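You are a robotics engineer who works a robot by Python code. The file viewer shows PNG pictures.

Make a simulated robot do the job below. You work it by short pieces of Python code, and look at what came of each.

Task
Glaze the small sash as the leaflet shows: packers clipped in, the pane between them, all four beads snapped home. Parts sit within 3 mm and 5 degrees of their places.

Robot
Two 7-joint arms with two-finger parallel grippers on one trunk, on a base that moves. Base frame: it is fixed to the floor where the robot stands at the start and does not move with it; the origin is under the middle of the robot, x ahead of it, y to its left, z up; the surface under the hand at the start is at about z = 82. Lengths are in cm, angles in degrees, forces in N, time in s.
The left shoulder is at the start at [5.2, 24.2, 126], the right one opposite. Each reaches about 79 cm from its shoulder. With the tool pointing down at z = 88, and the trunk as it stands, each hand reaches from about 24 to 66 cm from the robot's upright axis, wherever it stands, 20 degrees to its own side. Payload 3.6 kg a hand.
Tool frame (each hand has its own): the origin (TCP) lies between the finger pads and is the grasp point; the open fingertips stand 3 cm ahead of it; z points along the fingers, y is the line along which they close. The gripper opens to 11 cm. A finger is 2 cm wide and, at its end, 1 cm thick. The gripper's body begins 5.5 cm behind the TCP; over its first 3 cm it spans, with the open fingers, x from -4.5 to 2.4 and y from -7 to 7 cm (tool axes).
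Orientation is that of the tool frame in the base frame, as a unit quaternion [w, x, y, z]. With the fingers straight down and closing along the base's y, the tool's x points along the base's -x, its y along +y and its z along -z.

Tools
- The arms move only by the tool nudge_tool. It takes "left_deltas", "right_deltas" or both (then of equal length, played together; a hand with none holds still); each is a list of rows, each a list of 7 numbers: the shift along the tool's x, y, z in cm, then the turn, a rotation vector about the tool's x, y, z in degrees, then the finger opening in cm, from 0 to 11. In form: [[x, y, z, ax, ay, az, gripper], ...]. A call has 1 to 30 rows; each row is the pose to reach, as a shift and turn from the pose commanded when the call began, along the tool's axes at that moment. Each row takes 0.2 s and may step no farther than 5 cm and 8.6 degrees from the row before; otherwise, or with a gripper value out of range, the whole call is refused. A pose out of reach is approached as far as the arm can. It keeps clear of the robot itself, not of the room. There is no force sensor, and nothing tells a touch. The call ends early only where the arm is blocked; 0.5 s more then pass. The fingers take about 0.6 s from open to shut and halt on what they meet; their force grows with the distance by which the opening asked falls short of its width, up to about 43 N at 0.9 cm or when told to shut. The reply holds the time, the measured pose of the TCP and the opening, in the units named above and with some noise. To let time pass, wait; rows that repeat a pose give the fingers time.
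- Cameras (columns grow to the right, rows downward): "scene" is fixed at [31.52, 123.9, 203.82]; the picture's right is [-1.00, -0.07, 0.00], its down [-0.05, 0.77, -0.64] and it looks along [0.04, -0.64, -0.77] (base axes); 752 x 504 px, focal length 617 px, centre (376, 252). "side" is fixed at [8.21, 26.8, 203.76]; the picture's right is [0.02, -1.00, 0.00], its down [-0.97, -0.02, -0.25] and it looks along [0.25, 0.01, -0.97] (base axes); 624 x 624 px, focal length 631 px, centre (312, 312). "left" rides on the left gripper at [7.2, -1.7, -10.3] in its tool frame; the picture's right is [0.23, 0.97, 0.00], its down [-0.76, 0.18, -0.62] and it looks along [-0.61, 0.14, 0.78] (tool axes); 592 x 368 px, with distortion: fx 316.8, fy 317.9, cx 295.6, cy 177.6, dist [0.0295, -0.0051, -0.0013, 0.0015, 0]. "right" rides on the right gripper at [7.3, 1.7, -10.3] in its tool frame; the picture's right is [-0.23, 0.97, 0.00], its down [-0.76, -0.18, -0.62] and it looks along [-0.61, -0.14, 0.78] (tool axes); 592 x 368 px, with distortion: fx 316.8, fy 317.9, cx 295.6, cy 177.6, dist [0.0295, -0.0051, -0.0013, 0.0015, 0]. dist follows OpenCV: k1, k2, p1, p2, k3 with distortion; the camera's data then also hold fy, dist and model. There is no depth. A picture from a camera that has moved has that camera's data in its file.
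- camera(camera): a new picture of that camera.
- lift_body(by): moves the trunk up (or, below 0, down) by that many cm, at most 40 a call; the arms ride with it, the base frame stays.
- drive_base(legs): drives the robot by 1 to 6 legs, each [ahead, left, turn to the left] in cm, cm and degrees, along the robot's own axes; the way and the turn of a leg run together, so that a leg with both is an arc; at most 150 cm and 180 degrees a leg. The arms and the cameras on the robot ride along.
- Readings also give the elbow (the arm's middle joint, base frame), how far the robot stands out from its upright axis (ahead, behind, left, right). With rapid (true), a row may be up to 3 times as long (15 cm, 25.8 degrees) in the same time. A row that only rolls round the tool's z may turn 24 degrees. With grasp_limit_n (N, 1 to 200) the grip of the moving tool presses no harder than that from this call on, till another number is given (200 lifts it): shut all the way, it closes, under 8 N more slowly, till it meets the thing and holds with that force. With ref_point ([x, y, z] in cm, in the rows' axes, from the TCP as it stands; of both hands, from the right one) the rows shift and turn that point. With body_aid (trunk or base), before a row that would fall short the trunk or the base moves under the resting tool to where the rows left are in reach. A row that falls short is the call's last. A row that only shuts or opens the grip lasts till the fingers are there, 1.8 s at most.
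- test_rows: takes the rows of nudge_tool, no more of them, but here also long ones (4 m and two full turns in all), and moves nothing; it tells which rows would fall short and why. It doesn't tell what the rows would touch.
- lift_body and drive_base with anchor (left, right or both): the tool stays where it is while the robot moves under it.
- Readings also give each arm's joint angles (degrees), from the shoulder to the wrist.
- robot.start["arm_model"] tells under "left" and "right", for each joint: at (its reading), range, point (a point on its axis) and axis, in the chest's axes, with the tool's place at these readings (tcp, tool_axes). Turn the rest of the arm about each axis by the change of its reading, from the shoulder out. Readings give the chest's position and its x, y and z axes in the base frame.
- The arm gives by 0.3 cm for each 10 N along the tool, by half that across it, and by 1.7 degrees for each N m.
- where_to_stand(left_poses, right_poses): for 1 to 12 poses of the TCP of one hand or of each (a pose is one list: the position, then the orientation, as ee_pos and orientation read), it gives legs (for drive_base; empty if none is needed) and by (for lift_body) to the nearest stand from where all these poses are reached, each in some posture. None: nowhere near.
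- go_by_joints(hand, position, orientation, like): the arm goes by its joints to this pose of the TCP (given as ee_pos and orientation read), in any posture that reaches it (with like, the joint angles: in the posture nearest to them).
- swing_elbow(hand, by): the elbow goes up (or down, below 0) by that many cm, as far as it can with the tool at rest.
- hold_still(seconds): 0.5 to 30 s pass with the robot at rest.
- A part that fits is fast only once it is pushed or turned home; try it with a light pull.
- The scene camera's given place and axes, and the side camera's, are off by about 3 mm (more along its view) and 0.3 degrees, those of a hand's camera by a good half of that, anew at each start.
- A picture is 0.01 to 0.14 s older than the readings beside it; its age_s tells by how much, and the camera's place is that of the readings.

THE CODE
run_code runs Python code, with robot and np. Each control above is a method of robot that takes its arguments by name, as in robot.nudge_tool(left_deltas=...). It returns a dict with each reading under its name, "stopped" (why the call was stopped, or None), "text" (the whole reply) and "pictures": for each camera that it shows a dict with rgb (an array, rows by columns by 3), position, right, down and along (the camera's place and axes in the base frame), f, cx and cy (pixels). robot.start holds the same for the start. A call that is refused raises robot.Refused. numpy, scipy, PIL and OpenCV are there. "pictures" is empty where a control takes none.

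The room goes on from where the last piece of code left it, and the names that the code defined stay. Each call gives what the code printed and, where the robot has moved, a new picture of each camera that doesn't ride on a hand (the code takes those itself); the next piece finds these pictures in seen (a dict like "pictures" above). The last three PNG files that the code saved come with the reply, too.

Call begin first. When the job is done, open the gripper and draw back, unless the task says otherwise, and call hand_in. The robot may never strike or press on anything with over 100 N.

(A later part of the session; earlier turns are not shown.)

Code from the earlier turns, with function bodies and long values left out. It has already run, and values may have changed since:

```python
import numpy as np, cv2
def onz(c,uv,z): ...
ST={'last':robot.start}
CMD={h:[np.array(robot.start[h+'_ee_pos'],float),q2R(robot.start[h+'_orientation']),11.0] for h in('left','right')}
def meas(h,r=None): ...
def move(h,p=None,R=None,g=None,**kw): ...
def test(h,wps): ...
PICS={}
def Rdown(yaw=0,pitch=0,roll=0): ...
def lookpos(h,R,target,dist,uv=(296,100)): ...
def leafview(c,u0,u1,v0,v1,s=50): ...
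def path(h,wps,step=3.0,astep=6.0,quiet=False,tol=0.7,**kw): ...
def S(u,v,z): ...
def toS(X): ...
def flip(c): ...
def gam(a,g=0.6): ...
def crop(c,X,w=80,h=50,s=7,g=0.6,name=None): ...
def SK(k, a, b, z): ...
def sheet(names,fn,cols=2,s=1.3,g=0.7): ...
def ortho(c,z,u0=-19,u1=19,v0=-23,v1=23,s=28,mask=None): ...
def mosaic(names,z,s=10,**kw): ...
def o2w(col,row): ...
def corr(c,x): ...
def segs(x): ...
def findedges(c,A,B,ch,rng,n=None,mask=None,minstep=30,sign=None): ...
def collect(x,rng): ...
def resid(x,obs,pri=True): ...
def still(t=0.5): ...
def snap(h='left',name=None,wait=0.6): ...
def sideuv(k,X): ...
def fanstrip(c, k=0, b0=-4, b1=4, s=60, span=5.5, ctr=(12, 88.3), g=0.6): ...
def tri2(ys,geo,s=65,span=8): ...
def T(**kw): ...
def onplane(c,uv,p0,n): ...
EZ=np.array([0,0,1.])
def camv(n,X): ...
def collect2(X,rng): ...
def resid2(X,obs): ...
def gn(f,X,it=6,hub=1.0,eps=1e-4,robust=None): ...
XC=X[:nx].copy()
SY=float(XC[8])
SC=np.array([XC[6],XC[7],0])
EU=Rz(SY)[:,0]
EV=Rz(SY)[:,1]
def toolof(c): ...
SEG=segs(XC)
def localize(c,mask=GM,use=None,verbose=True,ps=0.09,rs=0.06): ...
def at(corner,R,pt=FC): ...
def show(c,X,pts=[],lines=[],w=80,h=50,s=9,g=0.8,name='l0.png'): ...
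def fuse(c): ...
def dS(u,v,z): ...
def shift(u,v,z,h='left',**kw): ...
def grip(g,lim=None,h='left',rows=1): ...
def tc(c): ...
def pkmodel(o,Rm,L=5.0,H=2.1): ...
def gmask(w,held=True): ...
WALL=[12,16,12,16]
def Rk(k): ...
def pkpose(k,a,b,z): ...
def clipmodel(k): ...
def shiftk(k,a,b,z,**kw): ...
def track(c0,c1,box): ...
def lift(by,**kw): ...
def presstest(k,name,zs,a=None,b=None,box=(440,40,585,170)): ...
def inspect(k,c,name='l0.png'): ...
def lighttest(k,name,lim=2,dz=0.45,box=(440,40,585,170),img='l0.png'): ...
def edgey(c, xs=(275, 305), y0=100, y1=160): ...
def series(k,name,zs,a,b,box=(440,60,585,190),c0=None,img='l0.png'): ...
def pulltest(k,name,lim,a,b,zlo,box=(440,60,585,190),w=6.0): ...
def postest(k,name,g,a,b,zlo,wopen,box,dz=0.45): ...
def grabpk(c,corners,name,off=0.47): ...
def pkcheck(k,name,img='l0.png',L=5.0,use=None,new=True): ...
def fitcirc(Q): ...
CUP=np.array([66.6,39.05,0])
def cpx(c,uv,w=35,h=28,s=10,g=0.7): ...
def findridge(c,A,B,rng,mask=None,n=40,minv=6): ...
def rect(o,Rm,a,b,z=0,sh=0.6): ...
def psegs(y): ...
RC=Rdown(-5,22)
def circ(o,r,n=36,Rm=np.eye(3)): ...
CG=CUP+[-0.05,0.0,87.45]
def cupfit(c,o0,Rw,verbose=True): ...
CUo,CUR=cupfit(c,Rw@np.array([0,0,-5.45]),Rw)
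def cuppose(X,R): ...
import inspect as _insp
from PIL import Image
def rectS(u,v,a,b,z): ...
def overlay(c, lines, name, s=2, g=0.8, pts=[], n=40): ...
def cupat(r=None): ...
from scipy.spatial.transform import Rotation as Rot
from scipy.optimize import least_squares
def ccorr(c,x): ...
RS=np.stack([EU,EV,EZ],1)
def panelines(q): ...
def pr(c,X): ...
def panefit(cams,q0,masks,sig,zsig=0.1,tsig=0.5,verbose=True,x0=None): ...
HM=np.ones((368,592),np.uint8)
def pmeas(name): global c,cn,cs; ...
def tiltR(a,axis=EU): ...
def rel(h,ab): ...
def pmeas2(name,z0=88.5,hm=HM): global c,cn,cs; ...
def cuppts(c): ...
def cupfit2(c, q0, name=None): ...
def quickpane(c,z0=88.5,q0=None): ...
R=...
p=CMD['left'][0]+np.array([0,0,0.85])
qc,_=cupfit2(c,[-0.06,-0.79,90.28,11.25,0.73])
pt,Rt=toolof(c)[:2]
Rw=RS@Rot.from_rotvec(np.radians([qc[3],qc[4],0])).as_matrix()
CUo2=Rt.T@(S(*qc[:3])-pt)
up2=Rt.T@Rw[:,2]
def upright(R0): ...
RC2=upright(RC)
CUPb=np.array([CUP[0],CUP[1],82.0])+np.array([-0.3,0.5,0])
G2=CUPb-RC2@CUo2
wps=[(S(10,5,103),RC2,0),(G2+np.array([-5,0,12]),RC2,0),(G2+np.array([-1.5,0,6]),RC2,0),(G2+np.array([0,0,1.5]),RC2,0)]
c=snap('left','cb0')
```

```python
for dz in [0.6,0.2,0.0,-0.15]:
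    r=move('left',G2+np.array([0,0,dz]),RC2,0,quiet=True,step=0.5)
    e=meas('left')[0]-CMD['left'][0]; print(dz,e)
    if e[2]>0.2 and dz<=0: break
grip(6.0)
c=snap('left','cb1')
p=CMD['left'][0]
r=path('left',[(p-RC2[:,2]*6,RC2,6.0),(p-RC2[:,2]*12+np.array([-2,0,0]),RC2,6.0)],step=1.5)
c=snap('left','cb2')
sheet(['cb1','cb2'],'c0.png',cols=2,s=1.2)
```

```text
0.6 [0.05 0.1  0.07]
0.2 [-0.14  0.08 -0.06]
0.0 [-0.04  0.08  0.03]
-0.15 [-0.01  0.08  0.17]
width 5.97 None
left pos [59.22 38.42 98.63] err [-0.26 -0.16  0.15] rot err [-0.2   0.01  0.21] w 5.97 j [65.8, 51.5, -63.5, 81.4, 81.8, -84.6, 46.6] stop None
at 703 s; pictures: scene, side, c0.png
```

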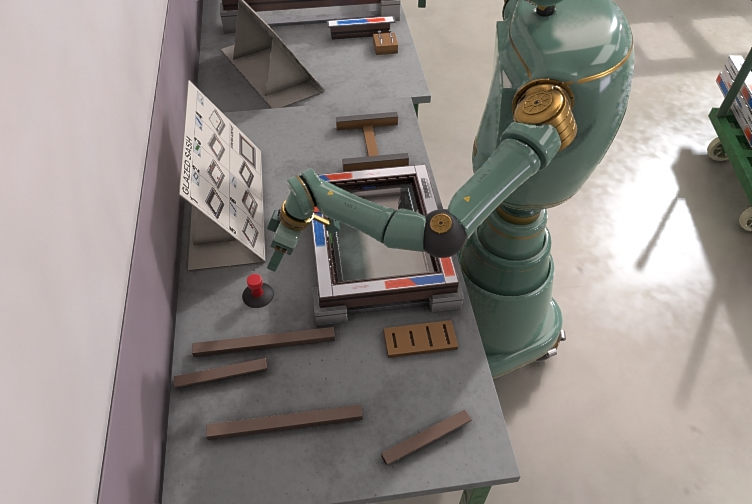

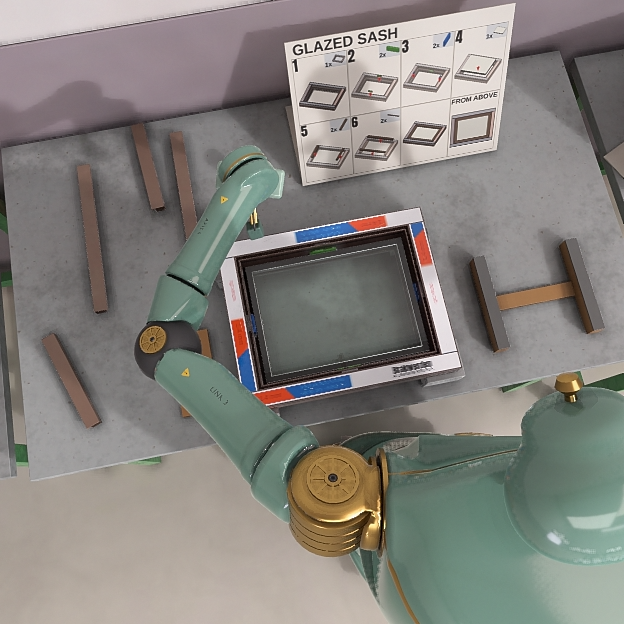

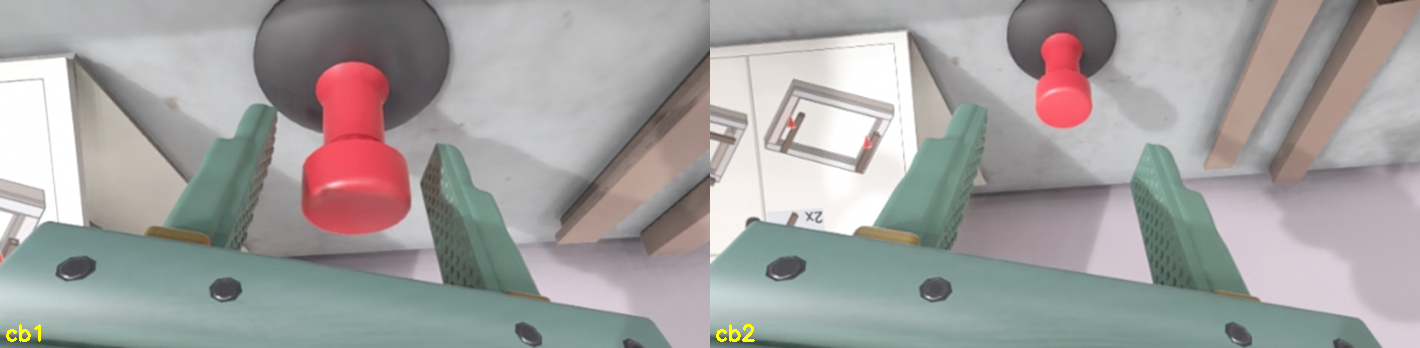

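```python
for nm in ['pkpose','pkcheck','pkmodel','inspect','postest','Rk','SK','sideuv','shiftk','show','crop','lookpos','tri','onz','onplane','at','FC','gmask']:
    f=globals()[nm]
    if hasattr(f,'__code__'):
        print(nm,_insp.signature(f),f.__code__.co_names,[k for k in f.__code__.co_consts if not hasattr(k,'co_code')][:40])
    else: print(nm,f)
for k in range(4): print(k,SK(k,0,0,0),SK(k,1,0,0)-SK(k,0,0,0),SK(k,0,1,0)-SK(k,0,0,0),toS(SK(k,0,0,0)),toS(SK(k,1,0,0)),toS(SK(k,0,1,0)),Rk(k).round(2).tolist())
```

```text
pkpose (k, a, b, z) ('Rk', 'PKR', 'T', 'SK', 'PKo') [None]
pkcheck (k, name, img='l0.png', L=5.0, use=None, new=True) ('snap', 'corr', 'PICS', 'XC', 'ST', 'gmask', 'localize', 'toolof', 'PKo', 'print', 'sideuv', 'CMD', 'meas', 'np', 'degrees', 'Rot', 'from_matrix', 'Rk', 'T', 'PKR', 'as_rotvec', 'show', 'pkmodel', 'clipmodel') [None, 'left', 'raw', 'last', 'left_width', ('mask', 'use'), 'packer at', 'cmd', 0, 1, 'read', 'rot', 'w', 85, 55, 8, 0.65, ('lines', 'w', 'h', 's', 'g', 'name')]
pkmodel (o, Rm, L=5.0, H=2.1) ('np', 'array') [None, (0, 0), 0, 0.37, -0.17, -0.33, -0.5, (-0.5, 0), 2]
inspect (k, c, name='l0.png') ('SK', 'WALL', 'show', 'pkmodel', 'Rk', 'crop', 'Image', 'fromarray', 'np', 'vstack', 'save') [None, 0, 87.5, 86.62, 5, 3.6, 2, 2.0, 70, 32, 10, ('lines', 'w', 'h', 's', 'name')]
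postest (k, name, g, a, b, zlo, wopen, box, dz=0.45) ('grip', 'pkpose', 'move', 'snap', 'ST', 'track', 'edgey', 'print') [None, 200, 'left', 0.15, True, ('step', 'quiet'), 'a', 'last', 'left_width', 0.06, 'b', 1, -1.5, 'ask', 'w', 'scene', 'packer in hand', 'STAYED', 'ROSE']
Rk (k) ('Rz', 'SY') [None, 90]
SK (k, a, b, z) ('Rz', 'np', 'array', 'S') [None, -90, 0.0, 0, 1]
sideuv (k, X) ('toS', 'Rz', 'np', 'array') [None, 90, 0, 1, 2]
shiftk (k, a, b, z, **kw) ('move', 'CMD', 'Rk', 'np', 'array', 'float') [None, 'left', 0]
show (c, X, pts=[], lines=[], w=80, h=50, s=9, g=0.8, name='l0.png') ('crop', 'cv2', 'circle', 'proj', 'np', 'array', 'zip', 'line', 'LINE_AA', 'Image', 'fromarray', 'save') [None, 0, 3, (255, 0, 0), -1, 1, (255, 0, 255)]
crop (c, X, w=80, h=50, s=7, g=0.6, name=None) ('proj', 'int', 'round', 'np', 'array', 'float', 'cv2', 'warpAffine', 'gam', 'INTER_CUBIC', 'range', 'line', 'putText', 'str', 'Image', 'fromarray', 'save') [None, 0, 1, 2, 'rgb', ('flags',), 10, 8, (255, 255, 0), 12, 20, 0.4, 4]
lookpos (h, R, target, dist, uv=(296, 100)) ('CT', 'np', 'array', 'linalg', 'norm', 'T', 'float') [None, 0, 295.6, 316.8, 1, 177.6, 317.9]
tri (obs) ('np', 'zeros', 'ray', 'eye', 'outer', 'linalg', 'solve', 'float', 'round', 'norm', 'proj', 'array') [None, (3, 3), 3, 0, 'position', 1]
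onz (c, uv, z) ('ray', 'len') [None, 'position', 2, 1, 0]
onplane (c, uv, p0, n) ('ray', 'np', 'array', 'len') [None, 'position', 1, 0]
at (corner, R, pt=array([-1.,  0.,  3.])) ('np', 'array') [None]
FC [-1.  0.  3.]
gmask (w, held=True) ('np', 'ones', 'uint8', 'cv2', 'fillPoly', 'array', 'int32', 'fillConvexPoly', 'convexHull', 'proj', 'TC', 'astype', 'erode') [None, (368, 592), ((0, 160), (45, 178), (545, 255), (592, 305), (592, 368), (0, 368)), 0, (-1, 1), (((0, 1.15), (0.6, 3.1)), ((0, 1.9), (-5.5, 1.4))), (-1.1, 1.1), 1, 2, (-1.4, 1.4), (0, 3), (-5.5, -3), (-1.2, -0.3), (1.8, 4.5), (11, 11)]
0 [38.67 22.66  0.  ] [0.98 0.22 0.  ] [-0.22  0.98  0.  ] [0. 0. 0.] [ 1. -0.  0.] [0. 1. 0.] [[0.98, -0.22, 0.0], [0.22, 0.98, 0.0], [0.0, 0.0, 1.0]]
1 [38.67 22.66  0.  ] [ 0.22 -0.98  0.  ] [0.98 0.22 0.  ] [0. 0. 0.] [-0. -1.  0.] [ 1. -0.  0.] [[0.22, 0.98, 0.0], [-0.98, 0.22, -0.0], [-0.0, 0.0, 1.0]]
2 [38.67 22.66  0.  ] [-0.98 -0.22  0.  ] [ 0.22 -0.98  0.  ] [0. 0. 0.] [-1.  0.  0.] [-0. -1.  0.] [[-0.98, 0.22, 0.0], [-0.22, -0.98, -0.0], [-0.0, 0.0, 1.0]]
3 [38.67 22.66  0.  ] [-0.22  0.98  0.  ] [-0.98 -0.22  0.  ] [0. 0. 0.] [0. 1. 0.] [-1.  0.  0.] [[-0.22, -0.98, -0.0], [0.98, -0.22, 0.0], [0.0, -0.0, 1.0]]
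at 703 s; pictures: none, as the robot has not moved
```

```python
Rl=Rdown(SY,-20)
looks={0:(Rdown(SY,-10),(296,90)),1:(Rl,(230,60)),2:(Rdown(SY,-25),(296,30)),3:(Rl,(370,60))}
P={}
for k,(R,uv) in looks.items():
    P[k]=lookpos('left',R,SK(k,WALL[k]-0.25,0,88.8),22,uv); print(k,P[k],toS(P[k]))
wps=[(S(8,5,103),Rdown(SY,0),7.0)]+[(P[k],looks[k][0],7.0) for k in [0,1,2,3]]
test('left',wps)
```

```text
0 [50.81 25.02 98.72] [12.36 -0.32 98.72]
1 [44.33 12.11 98.43] [  3.24 -11.53  98.43]
2 [33.63 22.03 97.85] [-5.06  0.48 97.85]
3 [41.26 34.8  97.63] [ 5.15 11.29 97.63]
every row is in reach
at 703 s; pictures: scene, side
```

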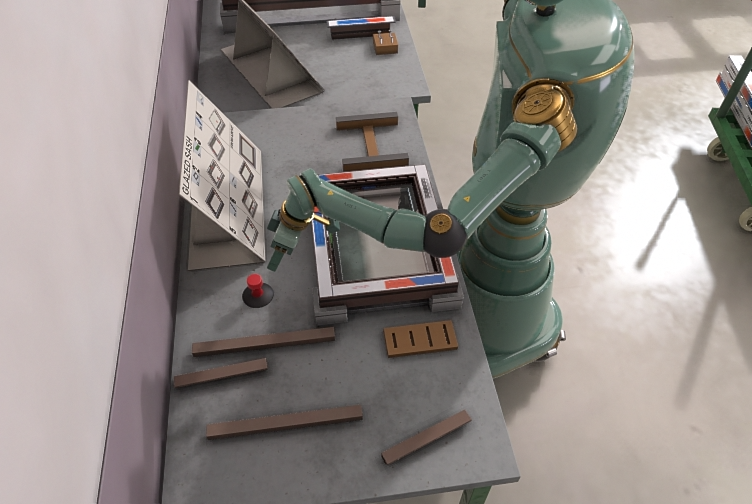

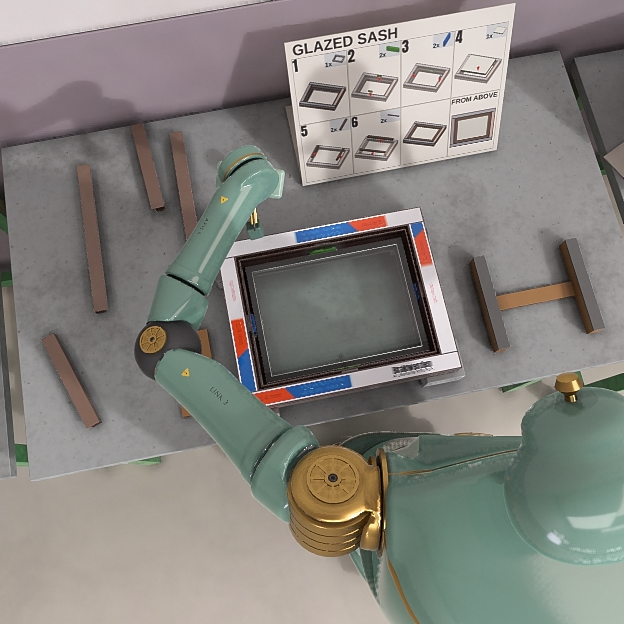

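```python
path('left',[wps[0]],quiet=True)
ims=[]
for k in range(4):
    path('left',[(P[k],looks[k][0],7.0)],quiet=True)
    c=snap('left','pi%d'%k)
    L=5.0 if k in(0,2) else 5.0
    o=SK(k,WALL[k],0,86.62)
    show(c,SK(k,WALL[k]-0.25,0,88.8),lines=[(SK(k,WALL[k],-2.5,88.75),SK(k,WALL[k],2.5,88.75)),(SK(k,WALL[k],-2.5,88.75),SK(k,WALL[k]-0.5,-2.5,88.55)),(SK(k,WALL[k],2.5,88.75),SK(k,WALL[k]-0.5,2.5,88.55))],w=70,h=55,s=5,g=0.6,name='t.png')
    ims.append(np.array(Image.open('t.png')))
Image.fromarray(np.vstack([np.hstack(ims[:2]),np.hstack(ims[2:])])).save('l0.png')
sheet(['pi0','pi1','pi2','pi3'],'c0.png',cols=2,s=1.2)
```

```text
at 712 s; pictures: scene, side, t.png, l0.png, c0.png
```

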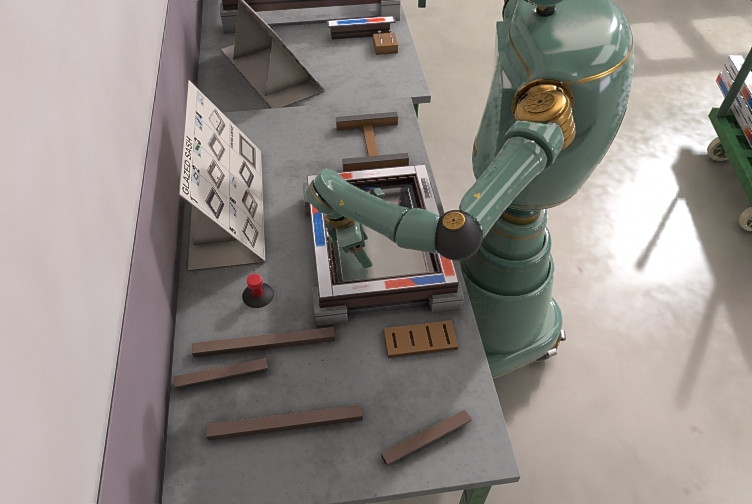

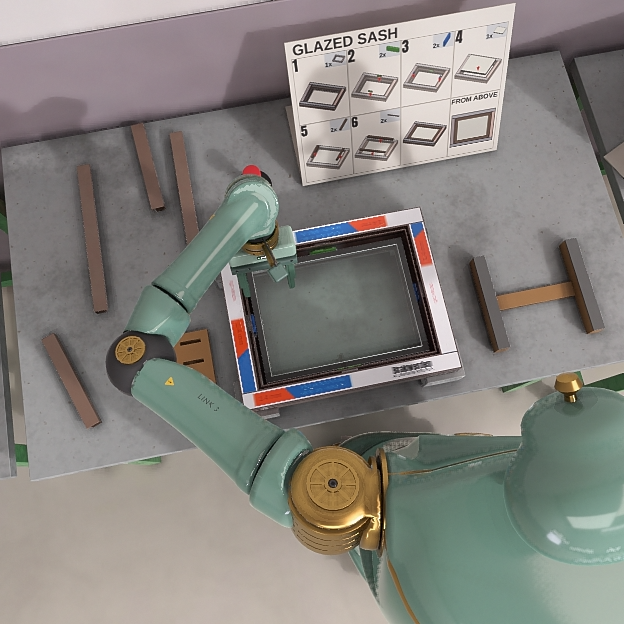

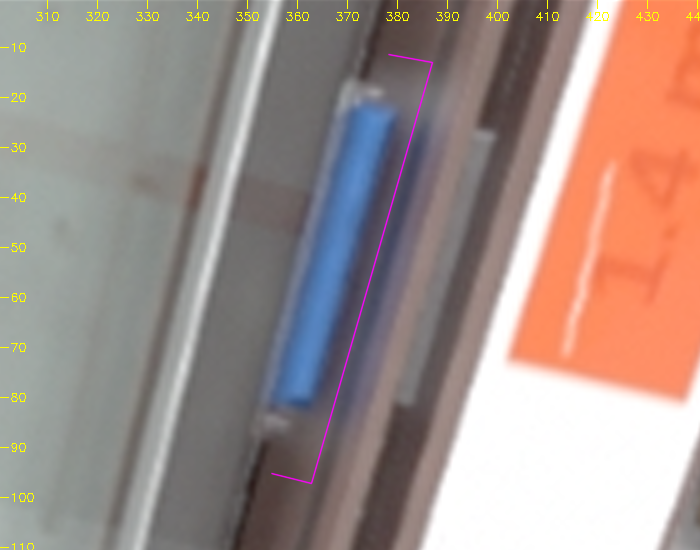

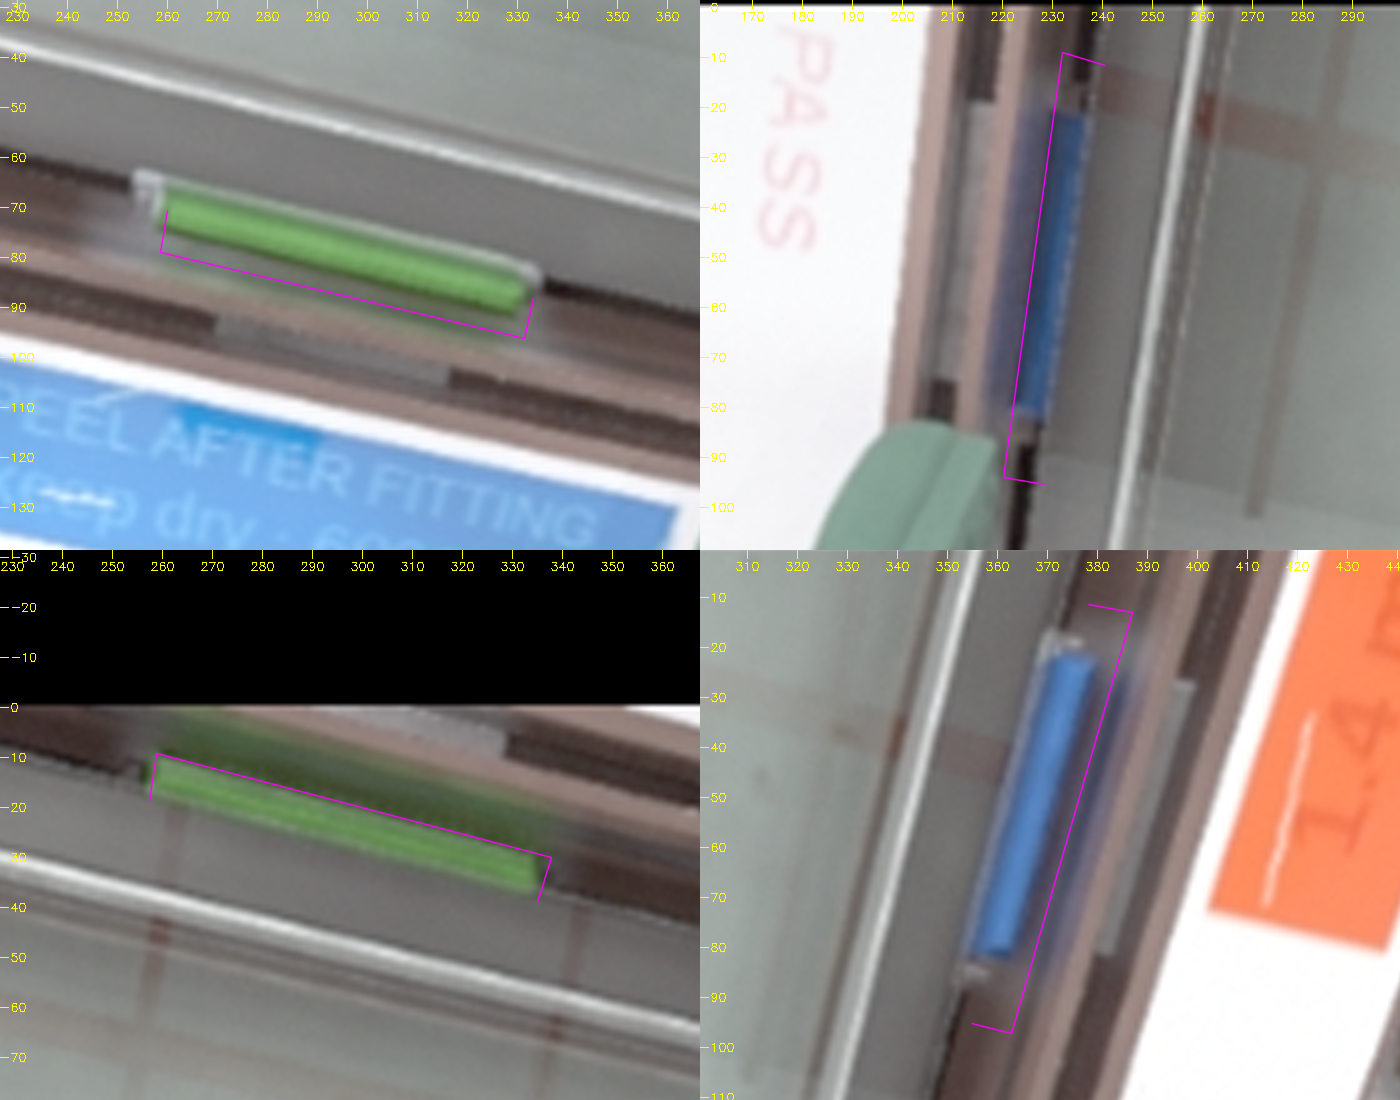

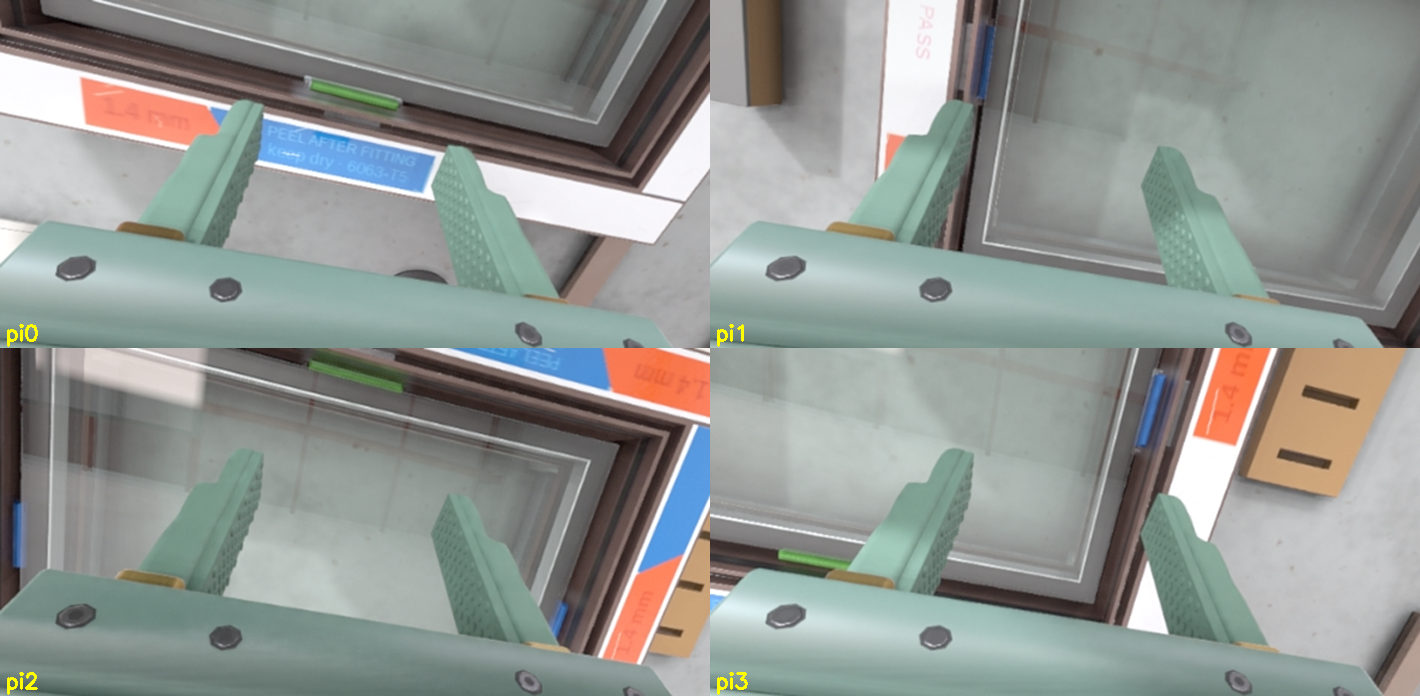

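```python
ims=[]
for k,nm in [(0,'pi0'),(0,'pi3'),(1,'pi1'),(1,'pi2'),(2,'pi2'),(3,'pi3'),(3,'pq5'),(3,'pi2')]:
    c=PICS[nm]
    L=5.0 if k in(0,2) else 3.6
    lines=[(SK(k,WALL[k]-0.17,-L/2,88.72),SK(k,WALL[k]-0.17,L/2,88.72)),(SK(k,WALL[k]-0.33,-L/2,88.72),SK(k,WALL[k]-0.33,L/2,88.72))]
    for sgn in(-1,1): lines.append((SK(k,WALL[k],sgn*L/2,88.35),SK(k,WALL[k]-0.17,sgn*L/2,88.72)))
    show(c,SK(k,WALL[k]-0.25,0,88.8),lines=lines,w=44,h=40,s=4,g=0.6,name='t.png')
    ims.append(np.array(Image.open('t.png')))
Image.fromarray(np.vstack([np.hstack(ims[:4]),np.hstack(ims[4:])])).save('l0.png')
import os; os.remove('t.png')
```

```text
at 712 s; pictures: l0.png
```

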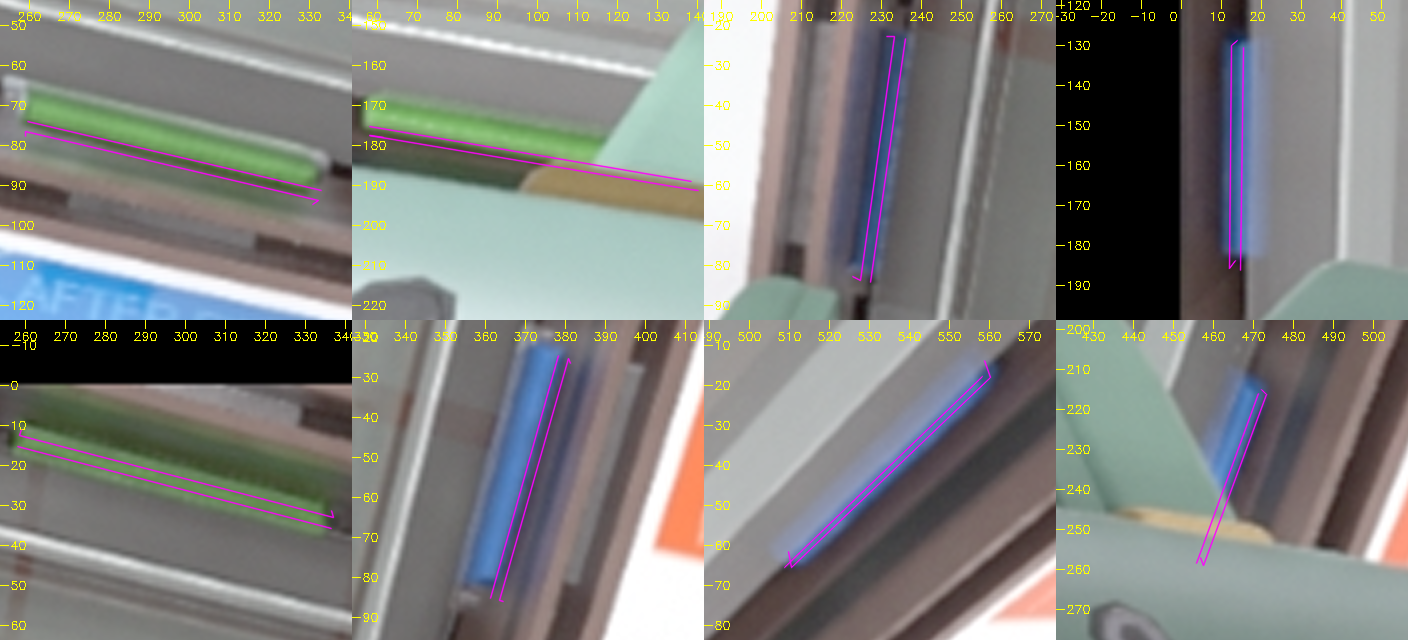

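```python
LC={}
for nm in ['pi0','pi1','pi2','pi3','pq5']:
    c=PICS[nm]
    out=localize(c,gmask(7.0,False) if nm!='pq5' else HM)
    print(nm,type(out), np.array(c['position'])-np.array(c['raw']['position']), toolof(c)[0]-c['tool'][0] if 'tool' in c else None)
    LC[nm]=out
print(XC)
print(ST['last']['text'])
```

```text
loc [(0, 37), (2, 10), (4, 28), (6, 7), (9, 7)] dx [ 0.07  0.14  0.06  0.04 -0.01 -0.07] res 0.09
pi0 <class 'dict'> [ 0.04  0.08 -0.15] [ 0.03 -0.06 -0.01]
loc [(3, 7), (7, 8)] dx [ 0.13  0.03 -0.01  0.   -0.01 -0.01] res 0.34
pi1 <class 'dict'> [ 0.01  0.07 -0.16] [ 0.08 -0.13 -0.02]
loc [(1, 18), (2, 20), (6, 12), (14, 8), (16, 5)] dx [ 0.01  0.14  0.02  0.04 -0.02  0.01] res 0.10
pi2 <class 'dict'> [-0.    0.07 -0.16] [-0.08 -0.    0.05]
loc [(2, 15), (6, 12), (13, 8)] dx [ 0.09  0.15  0.03  0.02 -0.01 -0.01] res 0.08
pi3 <class 'dict'> [ 0.01  0.07 -0.16] [-0.01 -0.08 -0.04]
loc [(0, 7), (2, 27), (4, 7), (6, 23), (13, 7)] dx [-0.03 -0.02  0.08 -0.    0.02  0.02] res 0.26
pq5 <class 'dict'> [ 0.1   0.12 -0.08] [-0.02 -0.07 -0.03]
[ 0.05 -0.02  0.17  0.25 -0.19  0.09 38.67 22.66 12.47 90.98 13.03 17.03 15.84 19.84  0.    0.    0.72 -0.17 -0.17 -0.13 -0.12 -0.02  0.16  0.08
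  0.08  0.03  0.21 -0.18 -0.17 -0.03  0.04  0.06  0.08 -0.07 -0.02  0.03  0.03]
time_s: 711.9
left_ee_pos: [41.29, 34.92, 97.76]
left_orientation: [-0.172, -0.109, 0.979, -0.022]
left_width: 6.96
left_joint angles: [72.8, 59.8, -78.5, 93.5, 133.4, -119.0, 86.2]
left_elbow: [22.07, 49.39, 119.97]
right_ee_pos: [30.99, -38.06, 121.53]
right_orientation: [0.001, 0.0, 1.0, -0.001]
right_width: 11.01
right_joint angles: [166.3, 82.2, -134.9, 126.0, 162.2, -134.9, 93.5]
right_elbow: [9.19, -54.75, 131.46]
trunk travel left (down, up): [-37.7, 38.6]
robot x, y, heading: [-0.53, 0.0, 0.2]
stands out: [53.4, 28.6, 56.6, 61.8]
chest position: [3.18, -0.06, 126.24]
chest axes: [[0.9961, 0.0, -0.0882], [0.0, 1.0, 0.0], [0.0882, 0.0, 0.9961]]
at 712 s; pictures: none, as the robot has not moved
```

```python
ims=[]
for k,nm in [(0,'pi0'),(0,'pi3'),(1,'pi1'),(1,'pi2'),(2,'pi2'),(3,'pi3'),(3,'pq5'),(3,'pi2')]:
    c=LC[nm]
    L=5.0 if k in(0,2) else 3.6
    lines=pkmodel(SK(k,WALL[k],0,86.62),Rk(k),L,2.1)
    show(c,SK(k,WALL[k]-0.25,0,88.8),lines=lines,w=44,h=40,s=4,g=0.6,name='t.png')
    ims.append(np.array(Image.open('t.png')))
Image.fromarray(np.vstack([np.hstack(ims[:4]),np.hstack(ims[4:])])).save('l0.png'); os.remove('t.png')
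# sash shift seen by the fixed cameras
def sashfit(cams,masks,x0=np.zeros(3)):
    x=np.array(x0,float)
    def tr(X,x):
        Rm=Rot.from_rotvec([0,0,np.radians(x[2])]).as_matrix(); c0=S(0,0,0)
        return (X-c0)@Rm.T+c0+x[0]*EU+x[1]*EV
    for rng in [3,1.5]:
        obs=[]
        for c,m in zip(cams,masks):
            for A,B,ch in SEG:
                e=findedges(c,tr(A,x),tr(B,x),ch,rng,mask=m,minstep=40)
                if len(e)>3: obs.append((c,A,B,e))
        f=lambda x: np.concatenate([((pr(c,tr(A+np.outer(e[:,0],B-A),x))-e[:,1:3])*e[:,3:5]).sum(1) for c,A,B,e in obs])
        x=least_squares(f,x,loss='cauchy',f_scale=0.35).x
    return x
XS=np.array([-0.07,-0.12,0.24,-0.255,-0.08,-0.06]); XN=np.array([-0.08,0.32,0.1,0.09,0.17,0.37])
cs=robot.camera(camera='side')['pictures']['side']; cn=robot.camera(camera='scene')['pictures']['scene']
print('start',sashfit([ccorr(robot.start['pictures']['side'],XS)],[None]),sashfit([ccorr(robot.start['pictures']['scene'],XN)],[None]))
print('now',sashfit([ccorr(cs,XS)],[None]),sashfit([ccorr(cn,XN)],[None]))
print('hand',sashfit([fuse(PICS['pi%d'%k]) for k in range(4)],[gmask(7.0,False)]*4))
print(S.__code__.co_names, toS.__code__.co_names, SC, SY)
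```

```text
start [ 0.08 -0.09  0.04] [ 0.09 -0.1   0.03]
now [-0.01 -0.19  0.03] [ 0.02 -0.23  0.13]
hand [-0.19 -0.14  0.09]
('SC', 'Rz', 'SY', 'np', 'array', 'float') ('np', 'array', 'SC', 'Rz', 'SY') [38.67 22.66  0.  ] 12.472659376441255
at 712 s; pictures: l0.png
```

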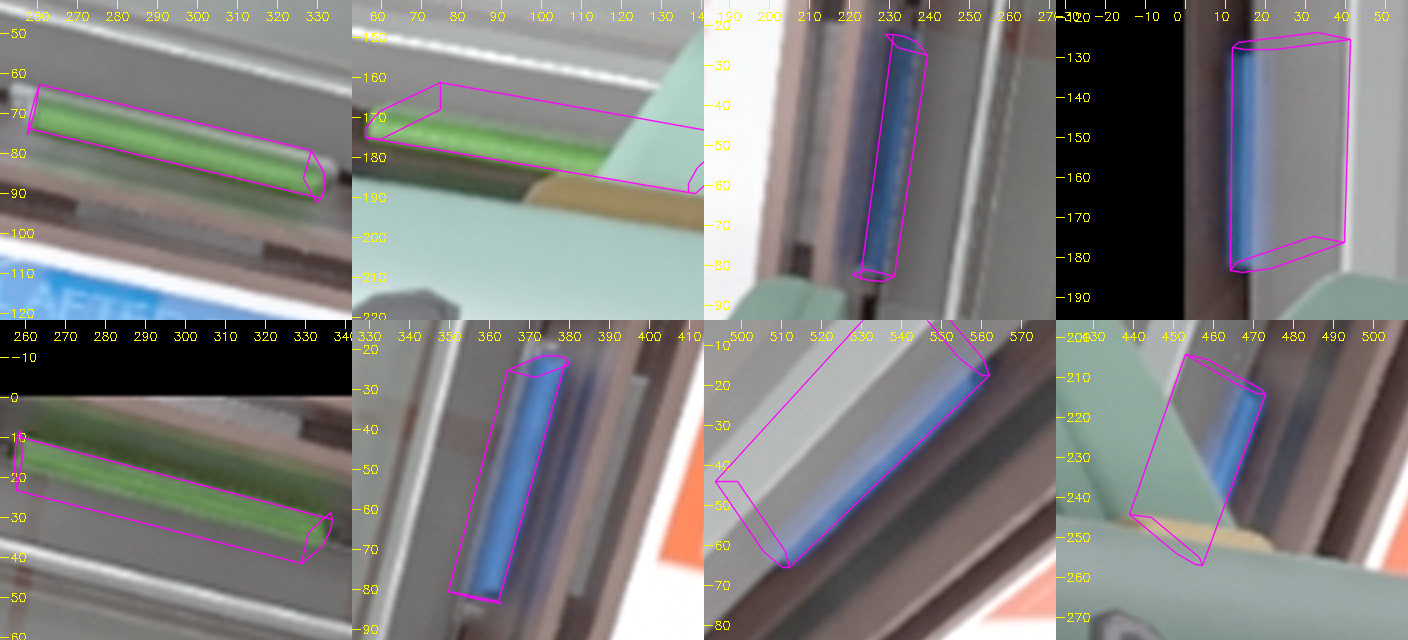

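```python
def shift_sash(du,dv):
    global SC,SEG
    d=du*EU+dv*EV
    SC=SC+d; SEG=[(A+d,B+d,ch) for A,B,ch in SEG]
shift_sash(-0.13,-0.15)
print(SC,S(0,0,0))
B2=S(-2.8,50.9,83.9); Y2=SY+20
Rb=Rdown(Y2,-20)
p0=lookpos('left',Rb,B2,30,(296,100)); print(p0,toS(p0))
wps=[(S(3,20,104),Rdown(SY,-10),9.0),(p0,Rb,9.0)]
test('left',wps)
```

```text
[38.58 22.48  0.  ] [38.58 22.48  0.  ]
[ 26.44  71.14 101.46] [ -1.35  50.13 101.46]
every row is in reach
at 712 s; pictures: scene, side
```

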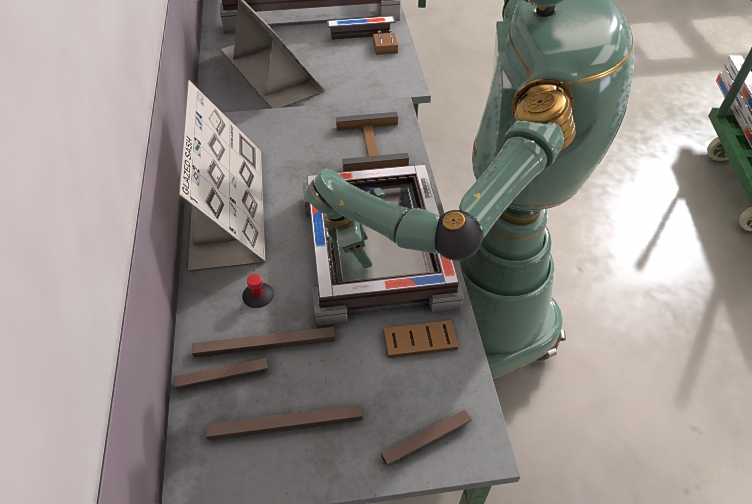

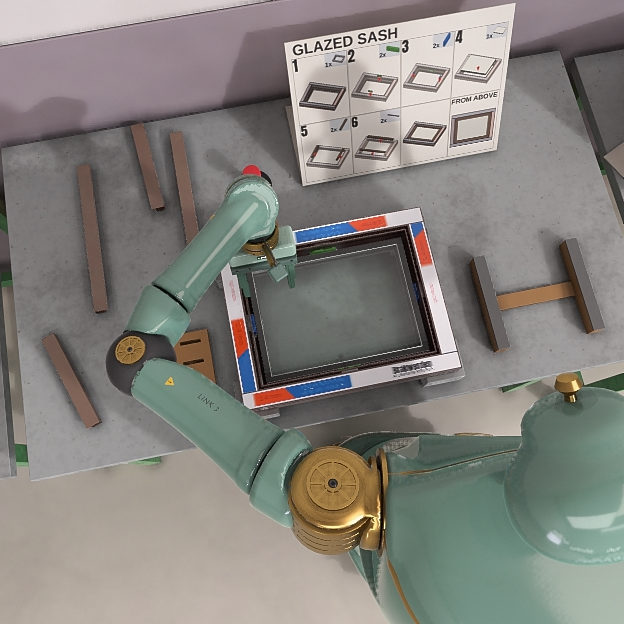

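```python
path('left',wps)
c=snap('left','sa0')
Ra=Rdown(Y2,0)
path('left',[(lookpos('left',Ra,B2,30,(296,90)),Ra,9.0)])
c=snap('left','sa1')
sheet(['sa0','sa1'],'c0.png',cols=1,s=2)
```

```text
left pos [ 26.52  71.29 101.22] err [ 0.08  0.15 -0.24] rot err [-0.4   0.04  0.15] w 8.95 j [67.1, 82.5, -72.3, 44.5, 137.1, -125.5, 37.8] stop None
left pos [ 21.8   68.34 101.01] err [-0.08 -0.12 -0.12] rot err [-0.1   0.33  0.05] w 8.95 j [62.2, 109.9, -82.8, 86.9, 125.6, -79.6, 30.1] stop None
at 718 s; pictures: scene, side, c0.png
```

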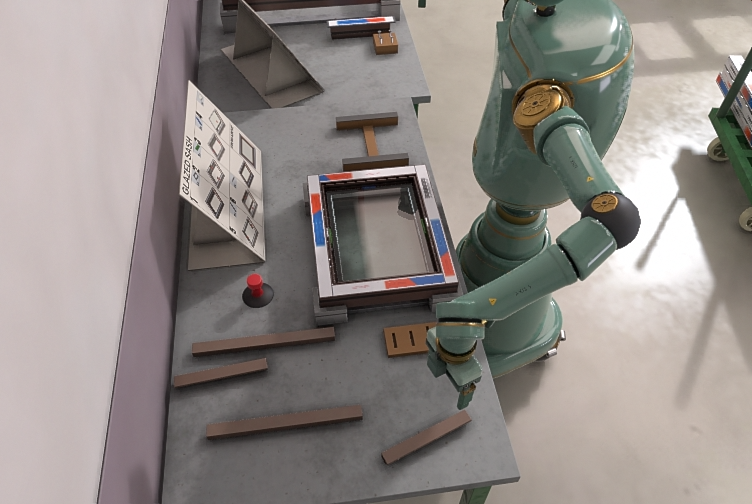

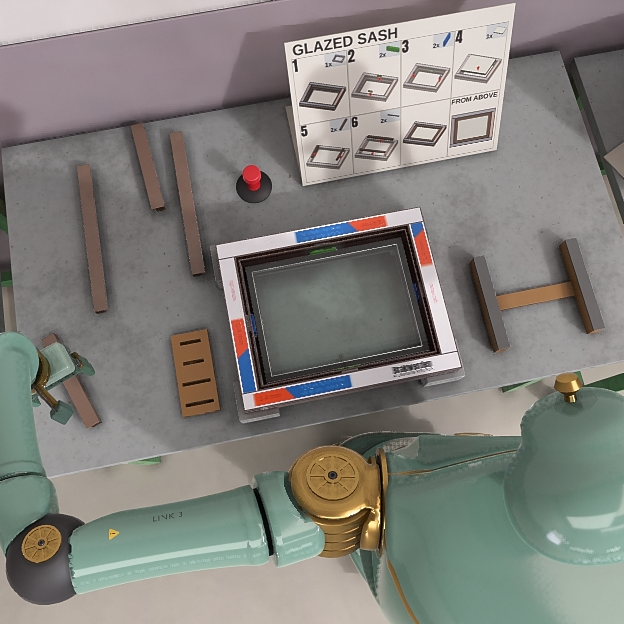

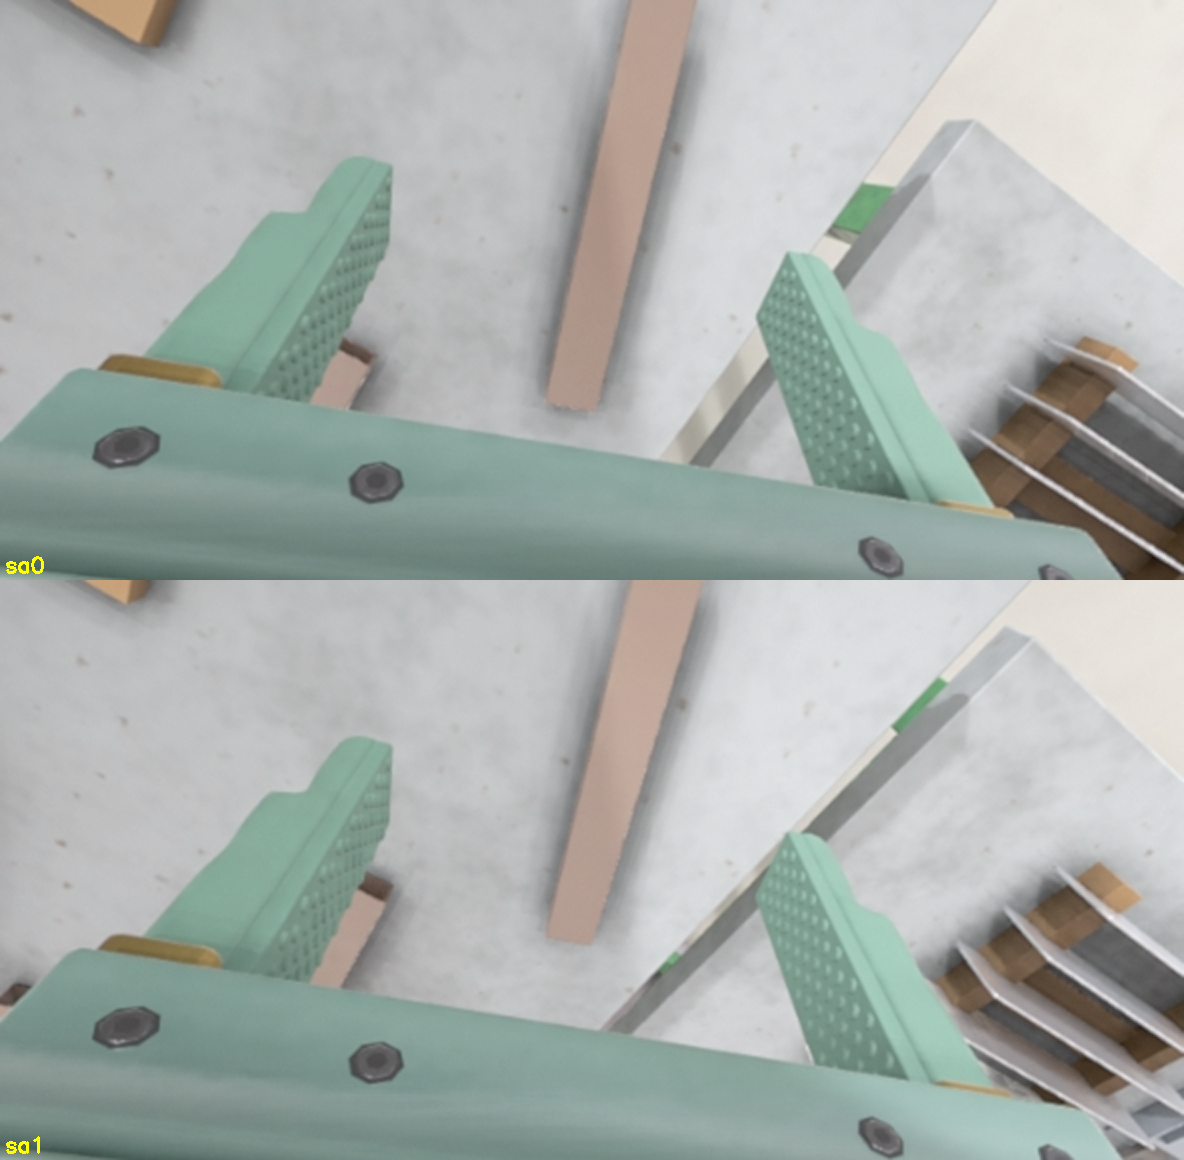

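```python
print([toS(onz(PICS['sa0'],uv,83.9)) for uv in [(273.5,202),(299,205),(314.5,0),(348,0)]])
print([toS(onz(PICS['sa1'],uv,83.9)) for uv in [(273.5,178),(296,182),(313.5,0),(351,0)]])
E2=S(-11.8,47.7,83.0)
for pit,uv,d in [(30,(296,70),16),(45,(296,60),15),(55,(296,40),14)]:
    R=Rdown(Y2,pit); p=lookpos('left',R,E2,d,uv)
    print(pit,toS(p),'tip z',(p+R@np.array([0,0,3]))[2],'cam',toS(p+R@np.array([7.2,-1.7,-10.3])))
    test('left',[(p+np.array([0,0,8]),R,9.0),(p,R,9.0)])
```

```text
[array([ 6.85, 54.39, 83.9 ]), array([ 5.81, 56.78, 83.9 ]), array([-10.21,  47.94,  83.9 ]), array([-11.73,  50.27,  83.9 ])]
[array([ 6.71, 54.38, 83.9 ]), array([ 5.83, 56.77, 83.9 ]), array([-9.7 , 48.12, 83.9 ]), array([-11.25,  50.5 ,  83.9 ])]
30 [-12.52  47.89  88.07] tip z 85.47517591318591 cam [-22.63  42.39  93.39]
every row is in reach
45 [-12.78  47.97  87.68] tip z 85.5595455217742 cam [-23.82  42.14  89.87]
every row is in reach
55 [-12.5   48.32  87.88] tip z 86.15477827887332 cam [-23.73  42.43  87.89]
every row is in reach
at 718 s; pictures: scene, side
```

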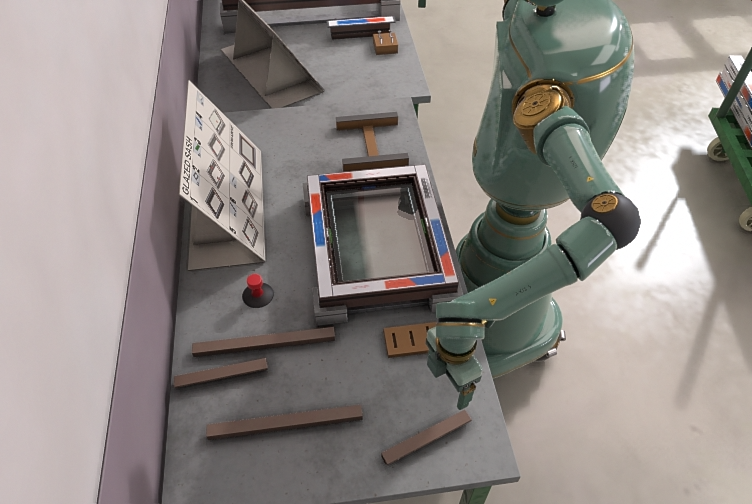

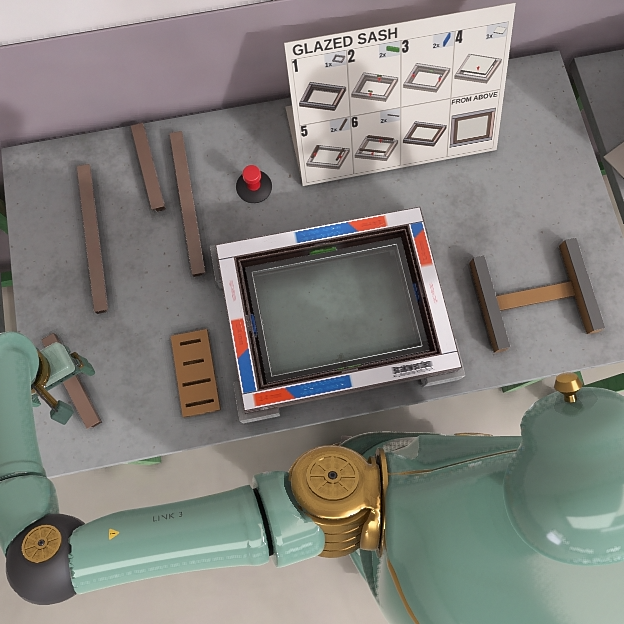

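```python
Y2=SY+20.7
E2=S(-12.0,48.7,83.0)
R=Rdown(Y2,30); p=lookpos('left',R,E2,16.5,(296,65))
path('left',[(p+np.array([0,0,7]),R,9.0)],step=2,astep=4)
print(toS(p))
if abs(ST['last']['left_joint angles'][5])>20:
    path('left',[(p,R,9.0)],step=1.5)
    c=snap('left','sa2')
    Image.fromarray(c['rgb']).save('c0.png')
    crop(c,E2,w=55,h=42,s=10,g=0.55,name='l0.png')
```

```text
left pos [15.12 67.25 95.61] err [-0.28 -0.09  0.04] rot err [-0.06  0.23  0.04] w 8.95 j [76.4, 128.6, -113.6, 106.9, 85.3, -24.5, 24.9] stop None
[-12.94  48.8   88.57]
left pos [15.31 67.16 88.46] err [-0.09 -0.18 -0.11] rot err [-0.06  0.23  0.04] w 8.95 j [88.6, 121.9, -131.0, 98.6, 70.4, -17.5, 32.7] stop None
at 722 s; pictures: scene, side, c0.png, l0.png
```

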